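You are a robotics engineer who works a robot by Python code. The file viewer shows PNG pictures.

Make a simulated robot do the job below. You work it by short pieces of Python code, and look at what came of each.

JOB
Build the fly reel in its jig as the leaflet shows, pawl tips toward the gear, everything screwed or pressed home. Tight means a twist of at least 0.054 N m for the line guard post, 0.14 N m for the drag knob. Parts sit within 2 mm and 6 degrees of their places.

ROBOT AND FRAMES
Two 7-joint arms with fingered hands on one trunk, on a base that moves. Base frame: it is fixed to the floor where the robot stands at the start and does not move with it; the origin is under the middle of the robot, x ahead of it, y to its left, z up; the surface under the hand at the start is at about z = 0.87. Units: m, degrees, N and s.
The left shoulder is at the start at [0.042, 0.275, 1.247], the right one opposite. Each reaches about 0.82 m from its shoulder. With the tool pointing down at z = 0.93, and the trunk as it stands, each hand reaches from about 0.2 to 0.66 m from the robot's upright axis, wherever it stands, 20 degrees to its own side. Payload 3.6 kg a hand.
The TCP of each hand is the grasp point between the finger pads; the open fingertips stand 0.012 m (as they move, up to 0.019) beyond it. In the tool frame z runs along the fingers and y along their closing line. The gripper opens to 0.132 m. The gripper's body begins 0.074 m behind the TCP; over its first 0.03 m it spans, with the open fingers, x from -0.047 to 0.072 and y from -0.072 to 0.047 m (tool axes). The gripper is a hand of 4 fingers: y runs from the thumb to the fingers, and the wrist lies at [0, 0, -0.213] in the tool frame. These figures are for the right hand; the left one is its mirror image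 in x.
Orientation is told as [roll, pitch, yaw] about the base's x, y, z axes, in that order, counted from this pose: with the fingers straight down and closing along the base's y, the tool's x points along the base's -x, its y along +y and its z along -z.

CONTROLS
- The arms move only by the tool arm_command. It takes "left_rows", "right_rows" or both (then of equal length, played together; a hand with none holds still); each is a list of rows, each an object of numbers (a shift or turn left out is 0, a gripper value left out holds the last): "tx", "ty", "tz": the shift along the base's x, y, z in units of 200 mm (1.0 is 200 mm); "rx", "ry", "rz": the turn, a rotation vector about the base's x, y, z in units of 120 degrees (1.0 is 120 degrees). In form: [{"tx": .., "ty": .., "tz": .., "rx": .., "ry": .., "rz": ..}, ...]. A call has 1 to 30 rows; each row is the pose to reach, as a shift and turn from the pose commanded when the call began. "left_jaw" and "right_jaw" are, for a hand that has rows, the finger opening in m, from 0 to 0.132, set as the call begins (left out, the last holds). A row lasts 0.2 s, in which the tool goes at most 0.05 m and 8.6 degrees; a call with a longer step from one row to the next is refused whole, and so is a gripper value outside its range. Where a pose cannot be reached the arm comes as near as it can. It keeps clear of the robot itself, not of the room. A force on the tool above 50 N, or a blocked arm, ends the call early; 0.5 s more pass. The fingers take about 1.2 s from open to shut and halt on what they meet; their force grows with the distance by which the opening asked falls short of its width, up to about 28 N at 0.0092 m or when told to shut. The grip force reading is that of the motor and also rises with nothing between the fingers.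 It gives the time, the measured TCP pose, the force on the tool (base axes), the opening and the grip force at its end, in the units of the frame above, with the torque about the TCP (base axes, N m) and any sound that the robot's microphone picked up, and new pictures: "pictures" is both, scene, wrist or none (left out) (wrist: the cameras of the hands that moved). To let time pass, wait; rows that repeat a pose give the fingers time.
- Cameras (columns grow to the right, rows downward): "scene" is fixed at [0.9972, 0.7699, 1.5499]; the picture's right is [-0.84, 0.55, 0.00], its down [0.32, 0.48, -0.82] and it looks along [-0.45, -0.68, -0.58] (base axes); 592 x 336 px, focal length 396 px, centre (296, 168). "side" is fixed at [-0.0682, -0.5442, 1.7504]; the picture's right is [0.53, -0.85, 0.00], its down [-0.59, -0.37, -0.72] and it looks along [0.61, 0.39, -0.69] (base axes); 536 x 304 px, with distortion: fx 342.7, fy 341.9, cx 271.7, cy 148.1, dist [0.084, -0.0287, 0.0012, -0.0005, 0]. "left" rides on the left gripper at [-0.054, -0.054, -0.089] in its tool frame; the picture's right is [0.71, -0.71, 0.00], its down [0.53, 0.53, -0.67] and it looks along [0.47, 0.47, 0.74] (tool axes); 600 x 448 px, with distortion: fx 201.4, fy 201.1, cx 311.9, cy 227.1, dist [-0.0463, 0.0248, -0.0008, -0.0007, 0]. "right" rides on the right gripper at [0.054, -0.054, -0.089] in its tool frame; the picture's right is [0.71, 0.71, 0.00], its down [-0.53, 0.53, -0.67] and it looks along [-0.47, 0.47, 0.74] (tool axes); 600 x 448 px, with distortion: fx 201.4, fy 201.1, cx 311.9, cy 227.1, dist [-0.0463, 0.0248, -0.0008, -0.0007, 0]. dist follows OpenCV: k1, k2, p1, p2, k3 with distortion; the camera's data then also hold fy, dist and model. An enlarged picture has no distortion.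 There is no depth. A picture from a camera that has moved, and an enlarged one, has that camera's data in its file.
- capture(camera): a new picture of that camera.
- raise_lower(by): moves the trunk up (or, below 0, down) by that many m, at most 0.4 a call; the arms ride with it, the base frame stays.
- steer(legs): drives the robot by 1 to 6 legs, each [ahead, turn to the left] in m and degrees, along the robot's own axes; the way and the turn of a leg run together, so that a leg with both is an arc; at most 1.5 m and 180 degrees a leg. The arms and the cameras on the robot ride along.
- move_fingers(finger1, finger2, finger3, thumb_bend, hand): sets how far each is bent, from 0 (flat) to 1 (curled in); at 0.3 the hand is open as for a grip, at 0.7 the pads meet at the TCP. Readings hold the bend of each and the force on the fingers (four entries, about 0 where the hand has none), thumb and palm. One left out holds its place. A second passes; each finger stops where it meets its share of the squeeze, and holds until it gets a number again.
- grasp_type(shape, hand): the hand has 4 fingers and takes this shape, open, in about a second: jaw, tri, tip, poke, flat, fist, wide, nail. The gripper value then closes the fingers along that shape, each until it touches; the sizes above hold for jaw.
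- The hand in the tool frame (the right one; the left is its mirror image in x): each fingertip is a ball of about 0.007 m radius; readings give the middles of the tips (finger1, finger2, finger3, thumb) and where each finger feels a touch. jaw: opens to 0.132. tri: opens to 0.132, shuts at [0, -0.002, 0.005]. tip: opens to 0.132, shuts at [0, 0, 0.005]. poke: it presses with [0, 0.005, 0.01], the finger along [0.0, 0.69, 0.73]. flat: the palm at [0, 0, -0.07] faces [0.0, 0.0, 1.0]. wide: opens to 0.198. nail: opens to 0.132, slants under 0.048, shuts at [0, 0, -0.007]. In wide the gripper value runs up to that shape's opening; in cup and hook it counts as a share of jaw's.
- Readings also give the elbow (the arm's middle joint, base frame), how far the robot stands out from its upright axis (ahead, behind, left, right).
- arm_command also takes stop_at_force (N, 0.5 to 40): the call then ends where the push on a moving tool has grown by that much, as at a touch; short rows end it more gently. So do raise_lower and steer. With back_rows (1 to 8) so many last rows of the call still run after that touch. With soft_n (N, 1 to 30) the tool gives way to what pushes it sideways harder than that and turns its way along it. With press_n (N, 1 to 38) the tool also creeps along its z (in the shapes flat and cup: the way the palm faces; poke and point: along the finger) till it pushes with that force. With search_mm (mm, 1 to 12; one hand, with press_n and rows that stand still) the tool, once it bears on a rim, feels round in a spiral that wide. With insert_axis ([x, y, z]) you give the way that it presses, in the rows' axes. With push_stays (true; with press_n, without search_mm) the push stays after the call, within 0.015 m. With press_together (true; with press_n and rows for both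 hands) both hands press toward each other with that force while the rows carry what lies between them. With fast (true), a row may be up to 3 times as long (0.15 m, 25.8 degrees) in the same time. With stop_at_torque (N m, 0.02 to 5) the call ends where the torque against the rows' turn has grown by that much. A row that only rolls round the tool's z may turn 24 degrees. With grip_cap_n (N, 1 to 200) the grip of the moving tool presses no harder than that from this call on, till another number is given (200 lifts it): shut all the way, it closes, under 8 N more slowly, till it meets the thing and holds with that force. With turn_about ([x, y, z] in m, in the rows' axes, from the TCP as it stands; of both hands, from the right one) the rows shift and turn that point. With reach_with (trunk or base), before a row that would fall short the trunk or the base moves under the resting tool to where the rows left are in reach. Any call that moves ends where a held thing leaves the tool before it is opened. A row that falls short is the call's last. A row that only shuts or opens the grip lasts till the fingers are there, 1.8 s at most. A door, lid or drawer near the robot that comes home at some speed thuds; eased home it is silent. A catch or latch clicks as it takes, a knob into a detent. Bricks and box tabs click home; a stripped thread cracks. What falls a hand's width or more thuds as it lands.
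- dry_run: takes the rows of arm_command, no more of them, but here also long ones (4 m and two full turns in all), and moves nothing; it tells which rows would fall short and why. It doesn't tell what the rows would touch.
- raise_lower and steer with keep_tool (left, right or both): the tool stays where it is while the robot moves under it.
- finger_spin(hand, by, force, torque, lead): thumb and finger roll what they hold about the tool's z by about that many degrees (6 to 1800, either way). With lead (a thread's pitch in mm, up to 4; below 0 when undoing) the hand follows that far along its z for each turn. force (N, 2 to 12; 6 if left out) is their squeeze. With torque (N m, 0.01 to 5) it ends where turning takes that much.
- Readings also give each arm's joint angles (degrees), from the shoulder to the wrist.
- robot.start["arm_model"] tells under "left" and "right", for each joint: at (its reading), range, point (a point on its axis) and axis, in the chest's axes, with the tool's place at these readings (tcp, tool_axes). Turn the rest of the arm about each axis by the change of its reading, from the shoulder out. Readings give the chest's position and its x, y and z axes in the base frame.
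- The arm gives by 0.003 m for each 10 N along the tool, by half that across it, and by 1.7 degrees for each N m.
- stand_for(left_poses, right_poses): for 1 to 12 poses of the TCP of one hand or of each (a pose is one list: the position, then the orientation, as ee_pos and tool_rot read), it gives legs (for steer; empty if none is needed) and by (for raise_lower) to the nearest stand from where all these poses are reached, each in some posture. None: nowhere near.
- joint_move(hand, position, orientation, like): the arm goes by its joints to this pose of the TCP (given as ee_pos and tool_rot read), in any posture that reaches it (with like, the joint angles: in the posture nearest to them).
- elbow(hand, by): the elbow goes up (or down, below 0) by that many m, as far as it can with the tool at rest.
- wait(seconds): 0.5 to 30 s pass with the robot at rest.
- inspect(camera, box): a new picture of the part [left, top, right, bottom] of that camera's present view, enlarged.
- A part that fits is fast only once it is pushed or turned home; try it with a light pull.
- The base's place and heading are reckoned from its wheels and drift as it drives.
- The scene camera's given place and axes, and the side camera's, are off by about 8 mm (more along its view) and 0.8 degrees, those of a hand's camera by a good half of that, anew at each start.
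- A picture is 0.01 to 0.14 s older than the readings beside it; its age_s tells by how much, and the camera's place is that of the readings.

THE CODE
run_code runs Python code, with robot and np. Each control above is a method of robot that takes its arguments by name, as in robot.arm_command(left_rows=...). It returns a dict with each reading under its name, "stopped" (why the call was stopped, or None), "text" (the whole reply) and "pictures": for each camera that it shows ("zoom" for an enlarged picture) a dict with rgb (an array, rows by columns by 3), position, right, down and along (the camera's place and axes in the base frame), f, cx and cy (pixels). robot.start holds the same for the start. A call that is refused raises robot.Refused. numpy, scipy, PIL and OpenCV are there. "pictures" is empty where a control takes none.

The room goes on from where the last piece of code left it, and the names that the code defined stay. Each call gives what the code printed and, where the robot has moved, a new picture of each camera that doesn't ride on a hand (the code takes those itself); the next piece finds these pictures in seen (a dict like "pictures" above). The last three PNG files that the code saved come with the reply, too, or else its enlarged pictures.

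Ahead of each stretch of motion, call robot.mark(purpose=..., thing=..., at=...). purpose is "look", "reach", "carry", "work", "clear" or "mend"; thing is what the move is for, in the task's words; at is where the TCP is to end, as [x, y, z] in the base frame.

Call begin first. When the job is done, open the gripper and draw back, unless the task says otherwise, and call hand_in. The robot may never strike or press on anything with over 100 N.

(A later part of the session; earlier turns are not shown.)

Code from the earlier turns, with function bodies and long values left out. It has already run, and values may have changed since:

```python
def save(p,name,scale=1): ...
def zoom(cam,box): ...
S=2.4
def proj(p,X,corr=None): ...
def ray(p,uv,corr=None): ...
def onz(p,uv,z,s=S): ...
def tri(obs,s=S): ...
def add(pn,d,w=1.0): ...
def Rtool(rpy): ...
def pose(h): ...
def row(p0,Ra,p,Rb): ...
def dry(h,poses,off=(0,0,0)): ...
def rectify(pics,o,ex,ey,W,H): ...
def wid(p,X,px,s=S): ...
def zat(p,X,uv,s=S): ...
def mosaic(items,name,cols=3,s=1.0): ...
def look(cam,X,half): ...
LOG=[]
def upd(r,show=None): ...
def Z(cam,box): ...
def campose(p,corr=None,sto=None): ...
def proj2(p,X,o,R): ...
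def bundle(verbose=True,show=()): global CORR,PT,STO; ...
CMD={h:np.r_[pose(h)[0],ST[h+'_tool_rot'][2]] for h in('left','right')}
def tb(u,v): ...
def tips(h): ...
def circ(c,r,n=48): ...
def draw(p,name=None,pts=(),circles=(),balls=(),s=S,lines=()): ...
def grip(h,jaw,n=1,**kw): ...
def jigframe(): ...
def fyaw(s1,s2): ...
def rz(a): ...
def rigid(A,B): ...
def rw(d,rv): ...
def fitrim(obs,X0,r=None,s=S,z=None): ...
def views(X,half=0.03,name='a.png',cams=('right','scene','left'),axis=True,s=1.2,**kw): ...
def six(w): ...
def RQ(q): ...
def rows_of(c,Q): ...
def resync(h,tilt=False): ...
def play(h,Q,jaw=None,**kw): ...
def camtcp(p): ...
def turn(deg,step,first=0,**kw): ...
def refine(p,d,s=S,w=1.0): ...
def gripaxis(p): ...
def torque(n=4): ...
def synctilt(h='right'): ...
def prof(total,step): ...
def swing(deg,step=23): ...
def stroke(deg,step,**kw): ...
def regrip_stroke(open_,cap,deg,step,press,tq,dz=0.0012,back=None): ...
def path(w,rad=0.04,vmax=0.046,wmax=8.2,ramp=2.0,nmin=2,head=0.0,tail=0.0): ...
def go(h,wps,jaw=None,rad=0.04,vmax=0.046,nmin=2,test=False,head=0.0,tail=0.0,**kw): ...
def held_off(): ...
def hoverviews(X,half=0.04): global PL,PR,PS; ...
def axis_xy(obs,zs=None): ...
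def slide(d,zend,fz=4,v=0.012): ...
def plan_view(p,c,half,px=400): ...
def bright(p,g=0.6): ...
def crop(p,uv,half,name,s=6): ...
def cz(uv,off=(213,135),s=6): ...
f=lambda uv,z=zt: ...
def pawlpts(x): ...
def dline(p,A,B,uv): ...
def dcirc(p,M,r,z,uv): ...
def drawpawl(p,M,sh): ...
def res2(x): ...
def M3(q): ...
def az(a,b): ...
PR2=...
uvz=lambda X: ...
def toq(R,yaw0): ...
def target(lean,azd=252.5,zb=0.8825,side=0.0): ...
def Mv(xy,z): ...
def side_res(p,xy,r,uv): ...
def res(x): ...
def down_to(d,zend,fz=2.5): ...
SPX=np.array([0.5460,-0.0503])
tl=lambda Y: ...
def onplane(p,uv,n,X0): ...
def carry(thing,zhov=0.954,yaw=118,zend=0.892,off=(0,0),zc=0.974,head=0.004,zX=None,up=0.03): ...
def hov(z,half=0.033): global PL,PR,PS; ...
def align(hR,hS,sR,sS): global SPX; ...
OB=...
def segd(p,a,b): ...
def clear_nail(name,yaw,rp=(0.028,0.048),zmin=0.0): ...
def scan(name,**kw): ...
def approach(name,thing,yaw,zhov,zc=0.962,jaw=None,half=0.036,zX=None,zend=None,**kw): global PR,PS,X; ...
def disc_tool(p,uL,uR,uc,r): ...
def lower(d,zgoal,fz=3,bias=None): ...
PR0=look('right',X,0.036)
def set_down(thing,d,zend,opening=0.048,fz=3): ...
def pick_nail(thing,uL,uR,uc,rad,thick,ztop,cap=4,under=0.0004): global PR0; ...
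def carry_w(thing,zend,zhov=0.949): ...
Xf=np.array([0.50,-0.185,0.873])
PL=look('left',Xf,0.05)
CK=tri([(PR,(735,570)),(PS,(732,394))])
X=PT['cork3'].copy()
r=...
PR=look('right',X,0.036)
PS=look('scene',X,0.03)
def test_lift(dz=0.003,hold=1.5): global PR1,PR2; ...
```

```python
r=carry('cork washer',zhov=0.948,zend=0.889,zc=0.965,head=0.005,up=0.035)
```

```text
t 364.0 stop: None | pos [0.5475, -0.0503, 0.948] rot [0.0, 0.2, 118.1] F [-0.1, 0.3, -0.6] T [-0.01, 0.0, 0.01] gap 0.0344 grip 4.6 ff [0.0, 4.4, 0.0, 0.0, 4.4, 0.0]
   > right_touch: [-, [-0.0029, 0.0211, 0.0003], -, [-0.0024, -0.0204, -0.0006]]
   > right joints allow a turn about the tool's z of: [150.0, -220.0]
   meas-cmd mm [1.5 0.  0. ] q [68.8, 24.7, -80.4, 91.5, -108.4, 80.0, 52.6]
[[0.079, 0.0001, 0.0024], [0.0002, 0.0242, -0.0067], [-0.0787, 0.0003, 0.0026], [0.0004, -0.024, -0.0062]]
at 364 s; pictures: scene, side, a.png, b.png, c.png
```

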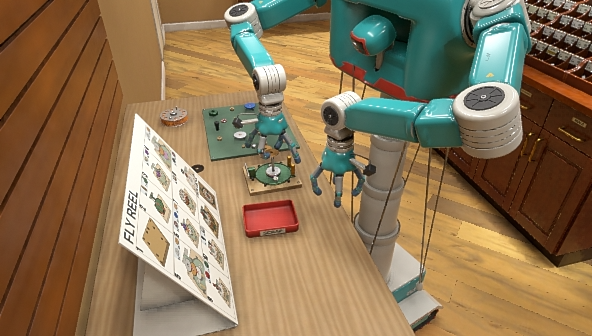

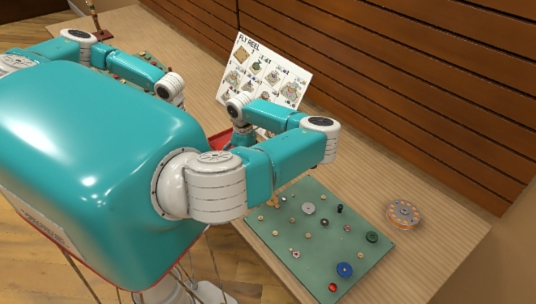

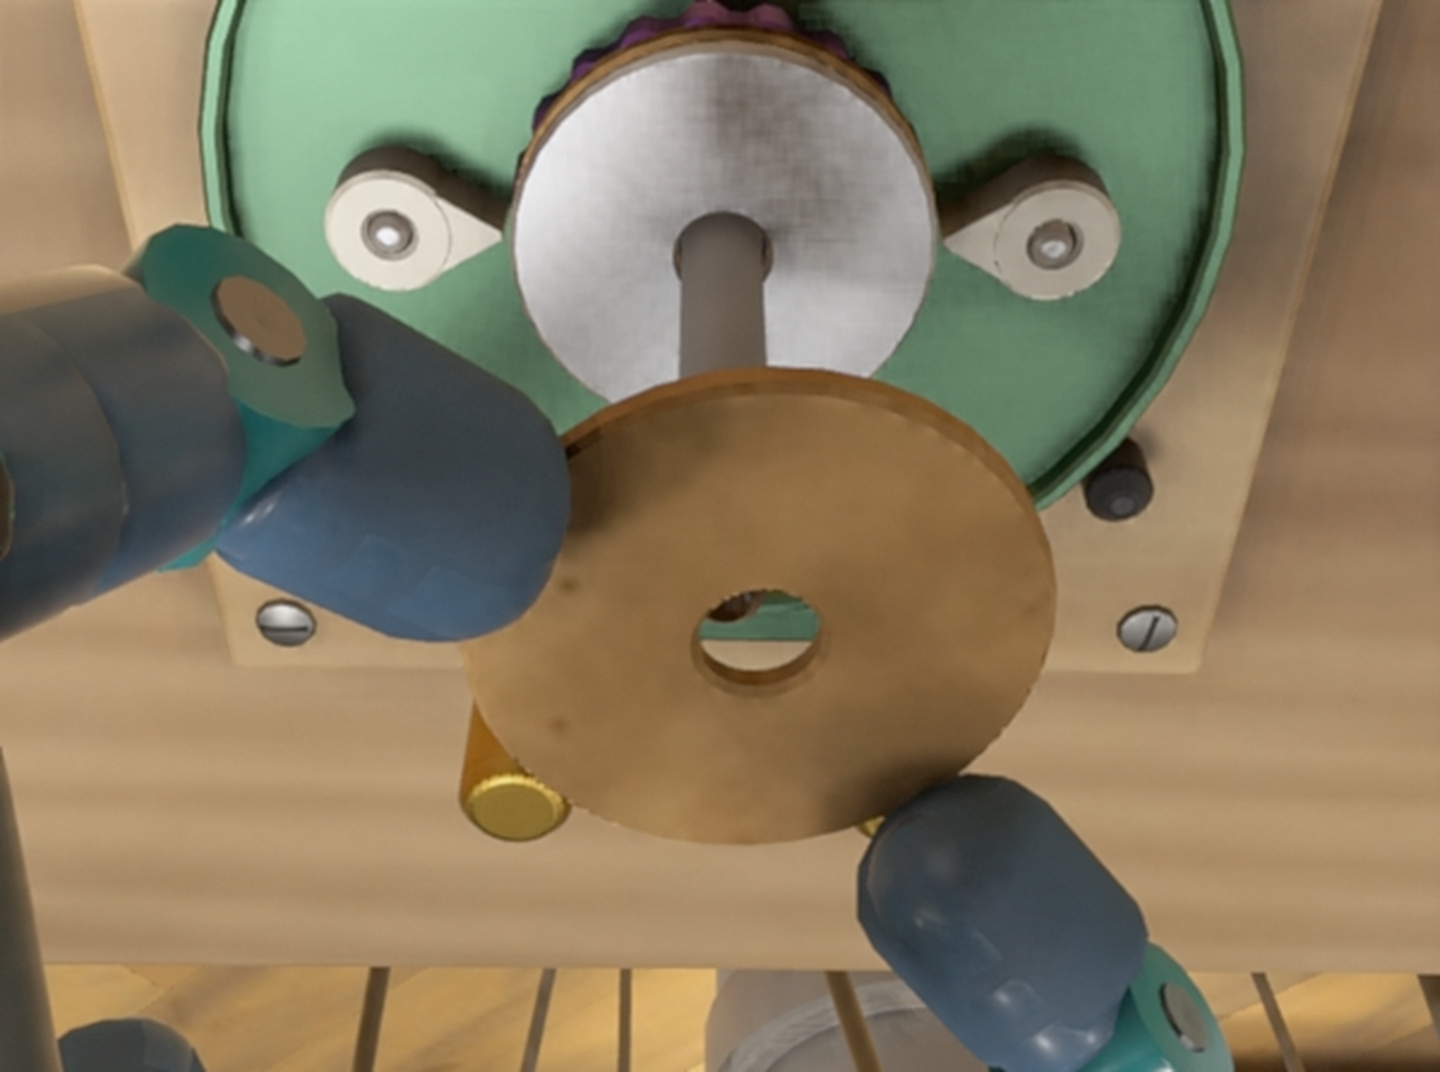

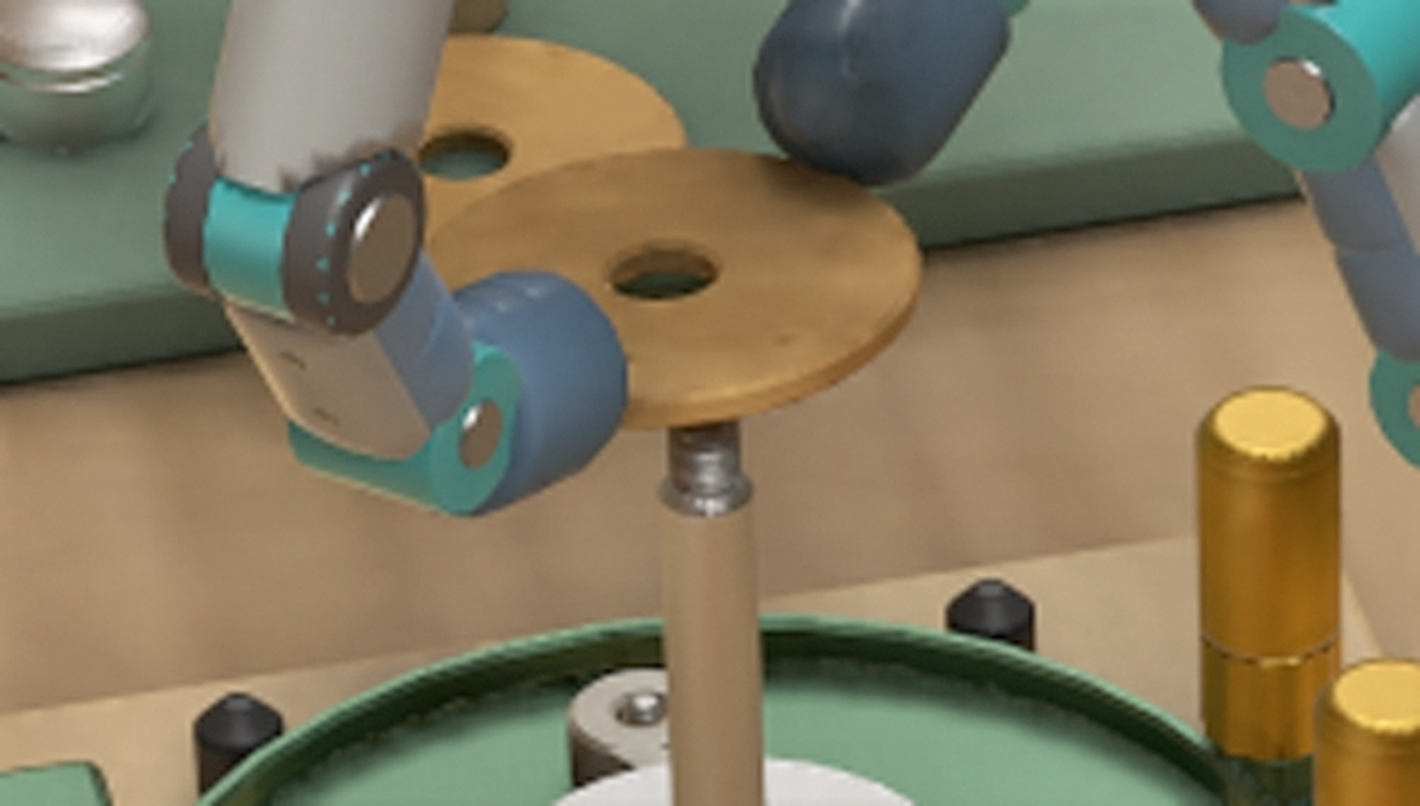

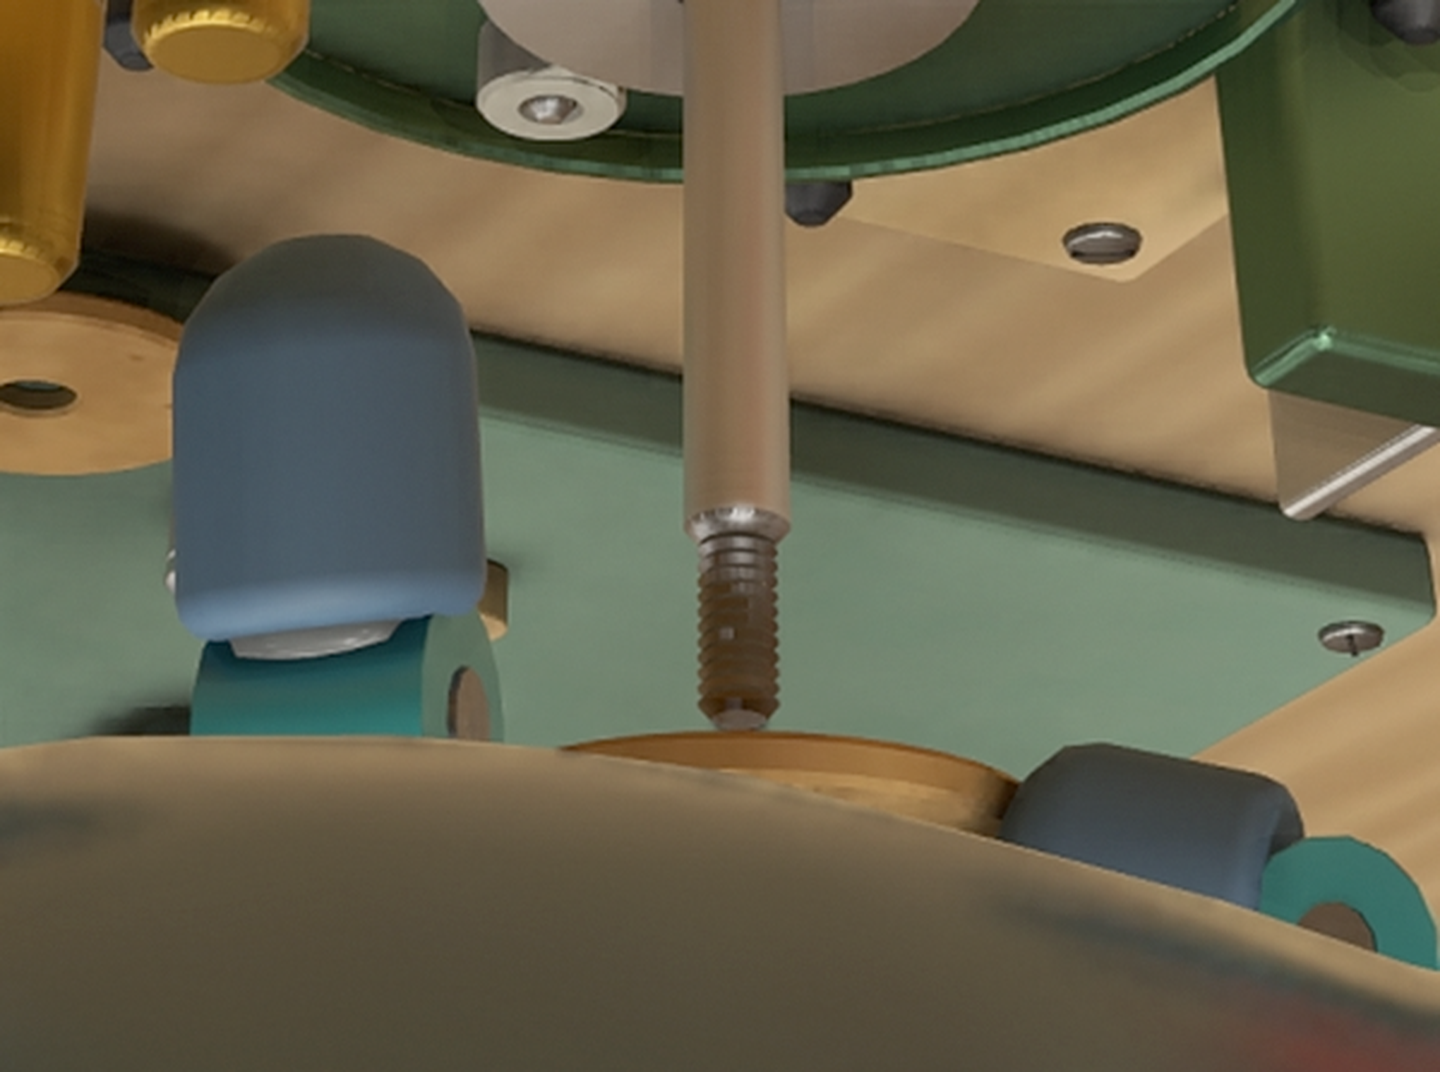

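```python
d=align((761,641),(665,269),(723,365),(706,500))
def slide(d,zend,fz=4,v=0.012):
    c=CMD['right'].copy(); c[:2]+=d; Q=([c+[0,0,0,0,0,0]] if np.linalg.norm(d)>0.002 else [])+[c+[0,0,-0.001,0,0,0],c+[0,0,-0.004,0,0,0]]
    z=c[2]-0.004
    zs=np.linspace(z,zend,max(2,int(np.ceil((z-zend)/0.005))+1))[1:]
    Q+=[np.r_[c[:2],zz,c[3:]] for zz in zs]
    return play('right',np.array(Q),stop_at_force=fz)
ok=set_down('cork washer',d,0.8895)
PL=look('left',np.r_[SPX,0.888],0.035); PS=look('scene',np.r_[SPX,0.9],0.045)
mosaic([draw(bright(p,0.8),s=1.4) for p in (PL,PS)],'b.png',2)
```

```text
hole [ 0.5477 -0.0539] z 0.9484 0.9487 spindle [ 0.5464 -0.0509] d mm [-1.34  2.94] tcp [ 0.5465 -0.0512  0.9481]
t 367.2 stop: None | pos [0.5447, -0.0471, 0.8901] rot [0.1, 0.0, 118.3] F [-0.4, 0.0, 1.5] T [-0.05, 0.04, 0.01] gap 0.0345 grip 5.0 ff [0.0, 5.2, 0.0, 0.0, 4.9, 0.0]
   > right_touch: [-, [0.0002, 0.0207, -0.0001], -, [0.0007, -0.0198, -0.0013]]
   > right joints allow a turn about the tool's z of: [150.0, -220.0]
   meas-cmd mm [0.  0.3 0.6] q [64.3, 20.7, -83.9, 84.3, -112.7, 74.7, 50.4]
t 368.5 stop: None | pos [0.5468, -0.0461, 0.8893] rot [0.2, 0.1, 118.1] F [-0.6, 0.3, -0.2] T [0.0, 0.02, 0.04] gap 0.0489 grip 0.1 ff [0.0, 0.1, 0.0, 0.0, 0.1, 0.1]
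   > left_mean force: [0.33, 0.07, 0.0]
   > right_mean force: [-0.08, 0.05, 0.37]
   > right joints allow a turn about the tool's z of: [150.0, -220.0]
   tips mm [[92.3, 0.0, -4.5], [-1.0, 31.4, -6.2], [-95.6, 0.3, -8.4], [0.0, -30.8, -6.6]]
at 369 s; pictures: scene, side, b.png
```

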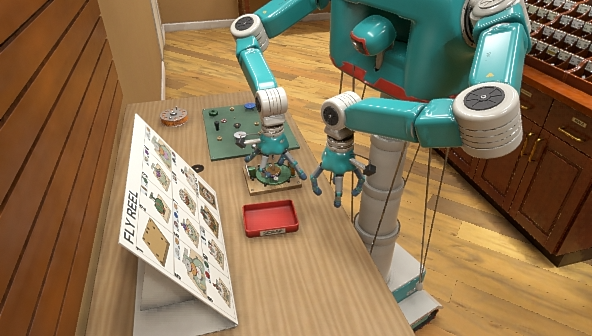

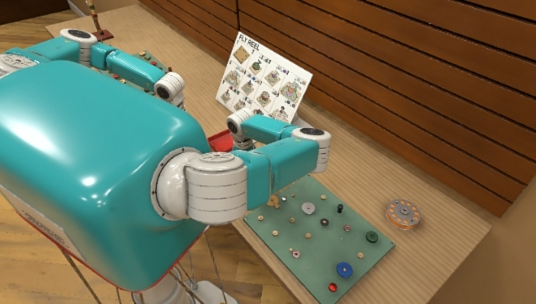

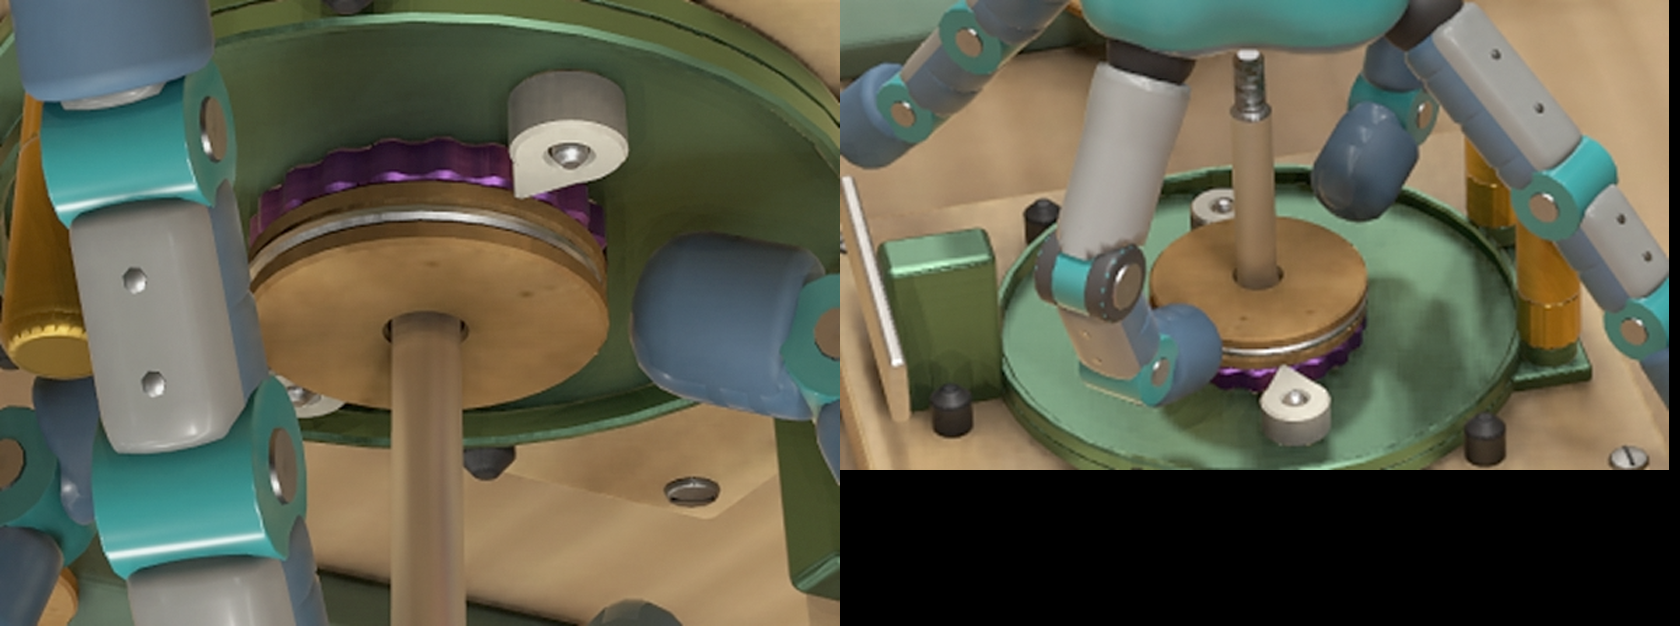

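```python
del OB['cork3']; OB['pg8']=(0.4676,-0.4938,8,0.8815)
r=approach('steel2','steel washer',137,0.886)
```

```text
t 371.4 stop: None | pos [0.5307, -0.2989, 0.8859] rot [0.0, 0.3, 137.1] F [0.3, 0.5, 0.6] T [-0.03, -0.02, 0.0] gap 0.0489 grip 0.0 ff [0.1, 0.0, 0.1, 0.1, 0.0, 0.0]
   > right joints allow a turn about the tool's z of: [200.0, -190.0]
   meas-cmd mm [ 1.5  0.5 -0.1] q [55.0, 60.0, -85.2, 104.6, -112.0, 63.1, 14.1]
[[0.0962, -0.0004, -0.0091], [-0.001, 0.0314, -0.0062], [-0.0956, 0.0003, -0.0084], [0.0, -0.0308, -0.0066]]
at 371 s; pictures: scene, side, a.png, b.png
```

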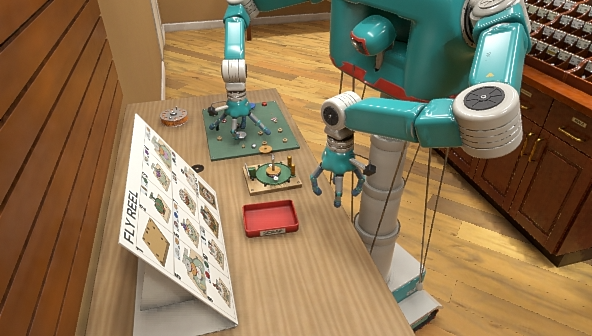

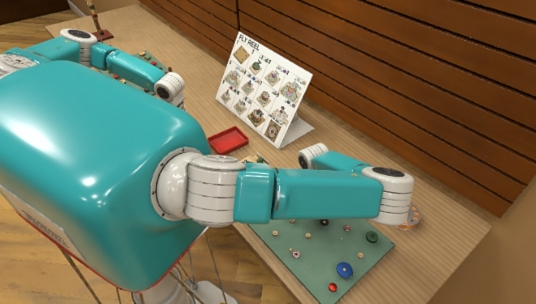

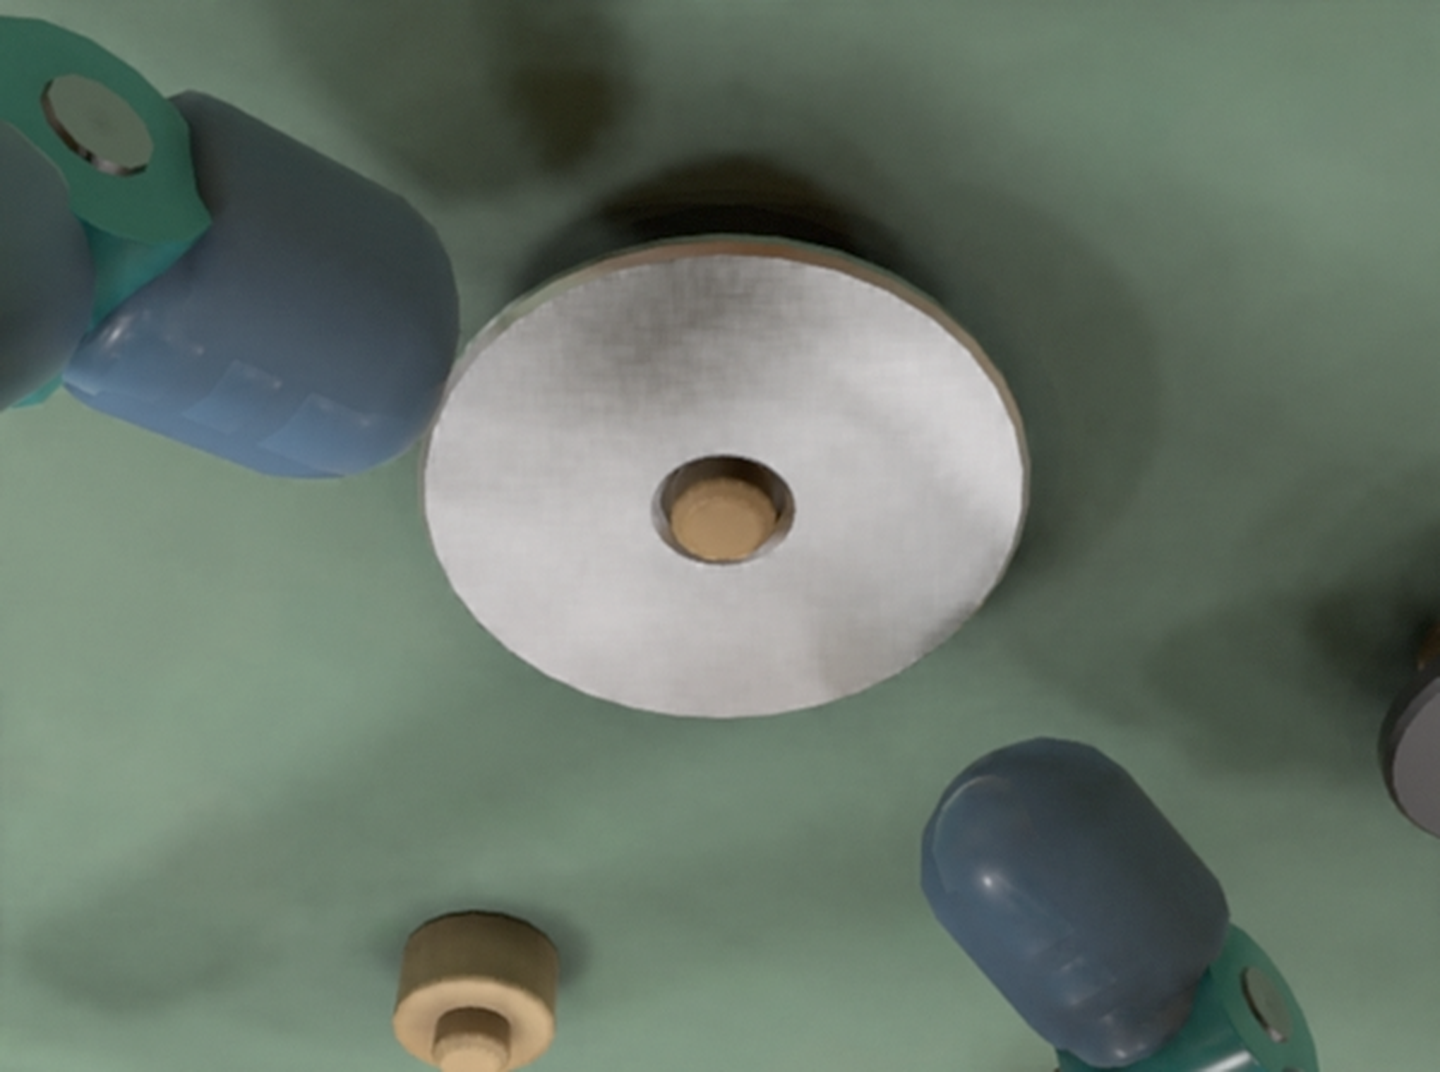

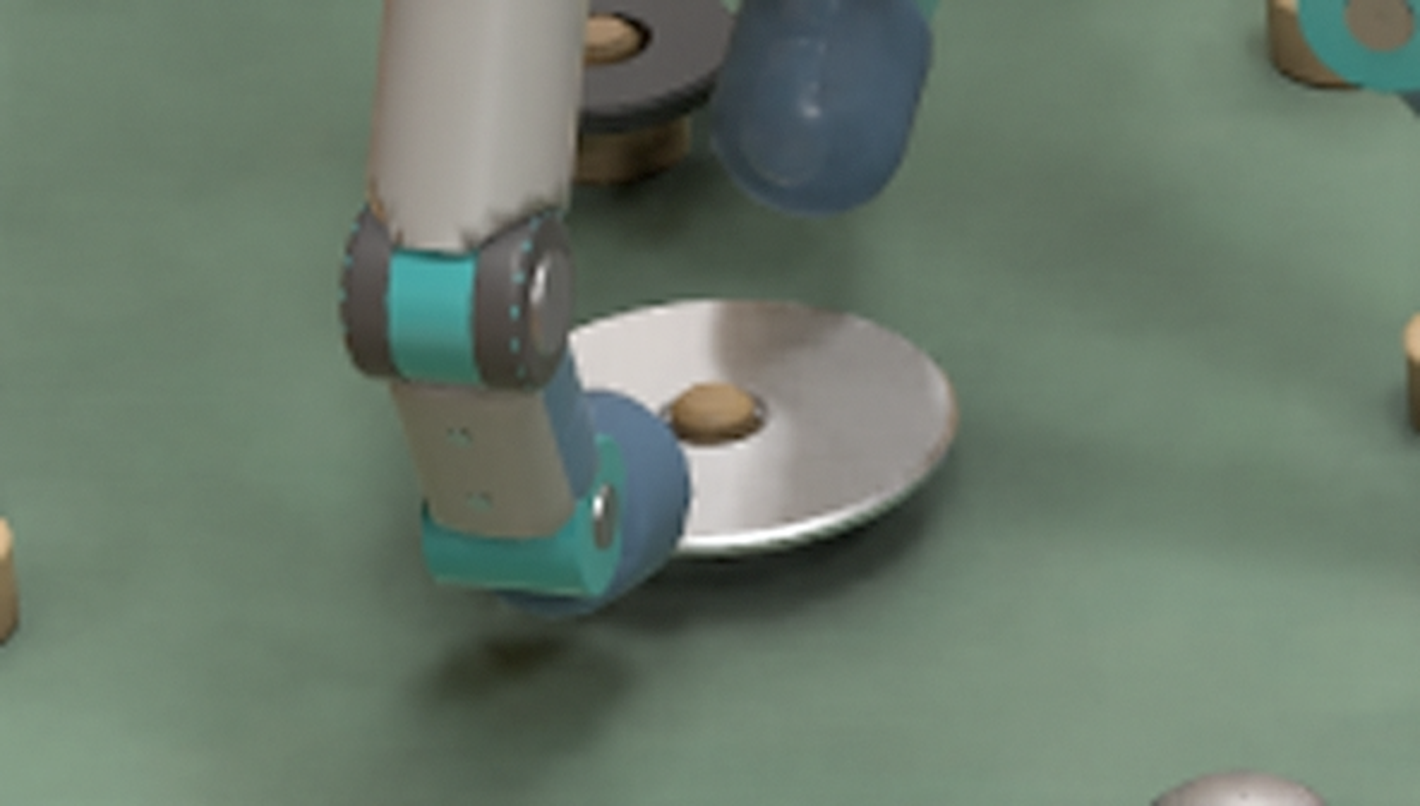

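```python
def rel(uL,uR,uc,rad):
    h2=disc_tool(PR,uL,uR,uc,rad); tc=gripaxis(PR); Ra=pose('right')[1]
    print('top centre in tool mm',((h2-tc)@Ra*1000).round(2),'base',((h2-tc)*1000).round(2),'disc',h2); return h2-tc
def lower_to(v,above):
    "v: top centre minus TCP; above: wanted height of the top over the TCP"
    global PR
    c=CMD['right'].copy(); e=c+np.r_[v[:2],v[2]-above,0,0,0]; n=max(3,int(np.ceil((c[2]-e[2])/0.003))+1); k=np.linspace(0,1,n+1)[1:]; k=1-(1-k)**1.7
    r=play('right',np.array([np.r_[e[:2],c[2]+(e[2]-c[2])*a,c[3:]] for a in k]),stop_at_force=3)
    PR=look('right',X,0.036); save(bright(PR,0.8),'a.png',S); return r
v=rel(418,1031,(724,510),0.02095)
r=lower_to(v,0.0024)
```

```text
top centre in tool mm [-0.24  0.27  5.99] base [-0.34 -0.06 -5.99] disc [ 0.5298 -0.2998  0.8789]
t 372.4 stop: None | pos [0.5305, -0.2983, 0.8778] rot [0.0, 0.3, 137.1] F [1.0, 0.1, 0.2] T [-0.02, -0.01, -0.01] gap 0.0489 grip 0.0 ff [0.1, 0.0, 0.0, 0.1, 0.0, 0.0]
   > right joints allow a turn about the tool's z of: [200.0, -190.0]
   meas-cmd mm [1.7 1.2 0.2] q [54.4, 59.3, -85.5, 103.7, -112.6, 62.5, 14.0]
at 372 s; pictures: scene, side, a.png
```

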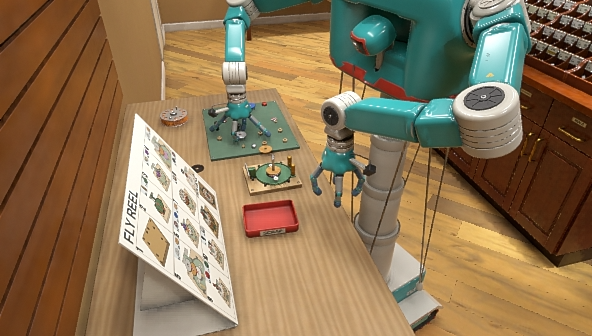

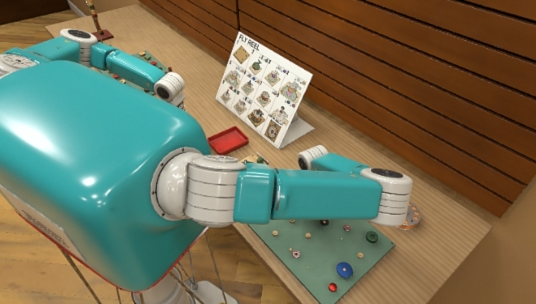

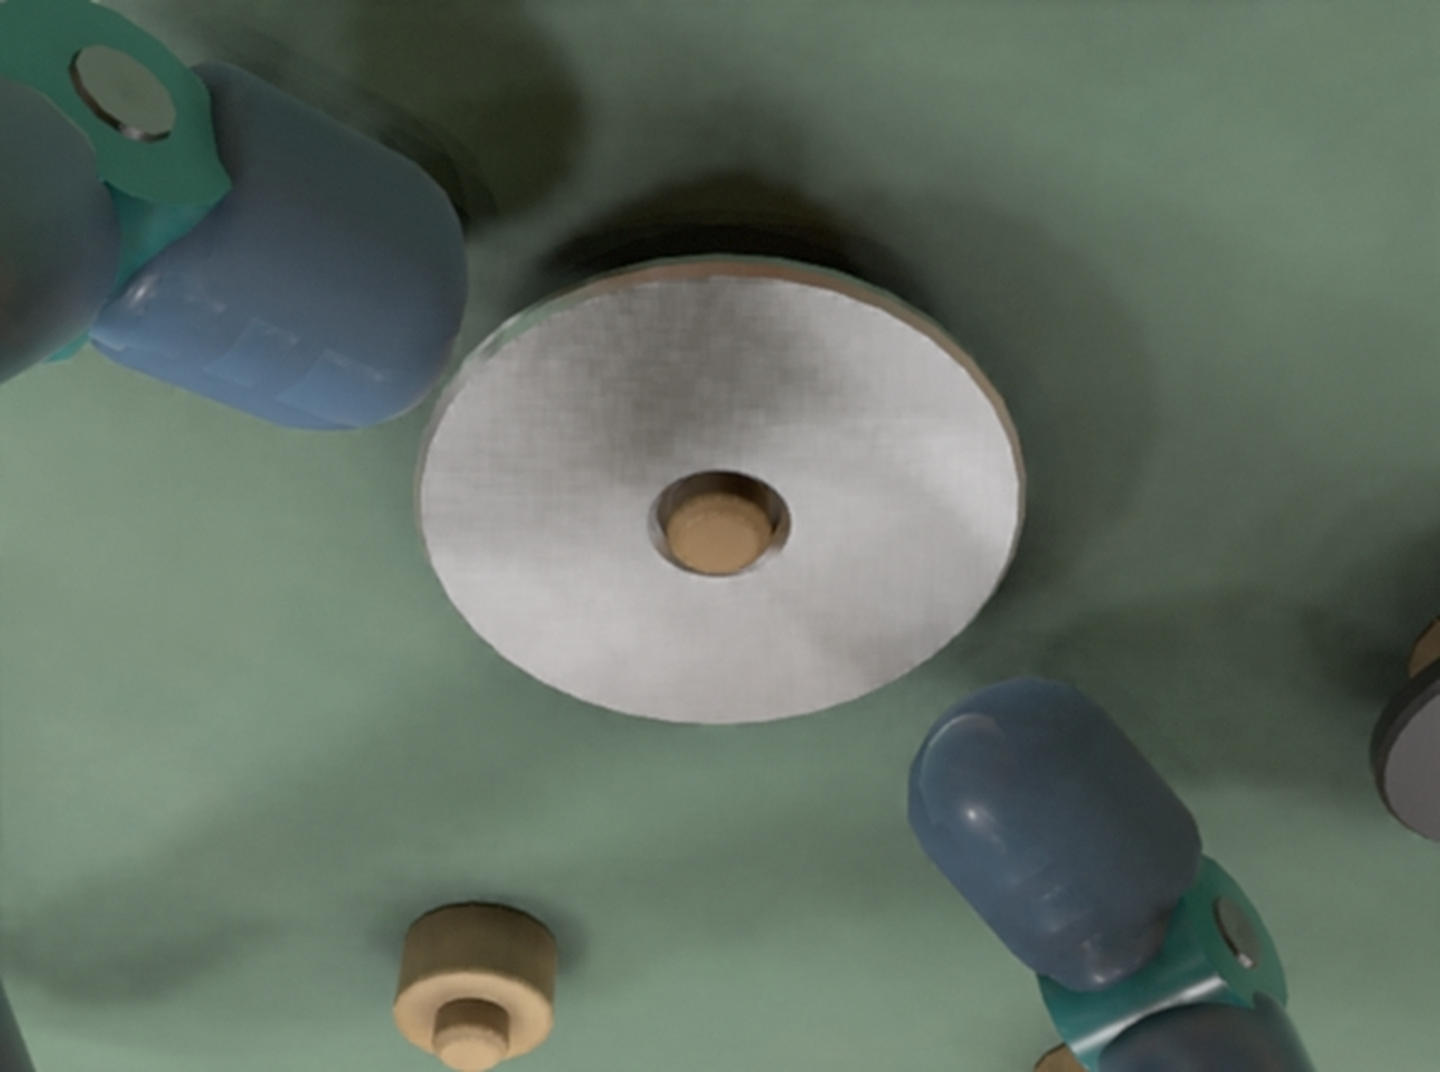

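```python
v=rel(414,1026,(719,523),0.02095)
def fine(v,above,tolz=0.0008,tolx=0.0007):
    Ra=pose('right')[1]; t=v@Ra
    if abs(v[2]-above)>tolz or abs(t[0])>tolx or abs(t[1])>0.0015:
        c=CMD['right'].copy(); c[:3]+=np.r_[v[:2],v[2]-above]; play('right',np.array([c,c])); return True
    return False
print(fine(v,0.0022))
r=grip('right',0.0,grip_cap_n=4)
ff=r['right_finger forces']
if ff[1]>1.5 and ff[4]>1.5 and r['right_finger_gap']>0.033:
    r=carry('steel washer',zhov=0.948,zend=0.891,zc=0.965,head=0.005,up=0.04)
```

```text
top centre in tool mm [-0.08 -0.1  -1.13] base [0.   0.13 1.13] disc [ 0.529  -0.2995  0.8796]
t 372.9 stop: None | pos [0.5283, -0.2982, 0.877] rot [0.0, 0.3, 137.1] F [0.0, -0.5, -0.6] T [-0.01, 0.01, 0.02] gap 0.0489 grip 0.1 ff [0.0, 0.0, 0.1, 0.1, 0.0, 0.0]
   > right joints allow a turn about the tool's z of: [200.0, -190.0]
   meas-cmd mm [-0.5  1.1  0.5] q [54.2, 59.1, -85.5, 103.5, -112.8, 62.4, 14.1]
True
t 374.2 stop: None | pos [0.5286, -0.2986, 0.8778] rot [0.0, 0.3, 137.1] F [-0.4, 0.7, 2.8] T [-0.01, 0.02, -0.01] gap 0.0354 grip 4.7 ff [0.0, 6.0, 0.0, 0.1, 5.9, 0.1]
   > left_mean force: [0.24, 0.01, 0.03]
   > right_mean force: [-0.08, 0.16, 1.15]
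   > right_touch: [-, [-0.0009, 0.0196, -0.0027], -, [0.0004, -0.0213, -0.0023]]
   > right joints allow a turn about the tool's z of: [200.0, -190.0]
   tips mm [[90.8, -0.3, -5.3], [0.4, 23.6, -7.3], [-91.5, -0.7, -4.4], [0.0, -24.5, -5.8]]
t 377.5 stop: None | pos [0.546, -0.0511, 0.9479] rot [0.1, 0.2, 118.0] F [-0.3, -0.7, -0.3] T [0.03, 0.0, -0.01] gap 0.035 grip 3.9 ff [0.0, 7.8, 0.1, 0.0, 7.6, 0.1]
   > right_touch: [-, [-0.0013, 0.0213, -0.0014], -, [0.001, -0.021, -0.0018]]
   > right joints allow a turn about the tool's z of: [150.0, -220.0]
   meas-cmd mm [ 0.  -0.8 -0.1] q [69.4, 24.6, -81.2, 91.6, -108.1, 79.5, 53.2]
[[0.0826, 0.0004, 0.0003], [-0.0003, 0.0246, -0.0058], [-0.0826, 0.0001, -0.0007], [-0.0004, -0.0251, -0.0073]]
at 377 s; pictures: scene, side, a.png, b.png, c.png
```

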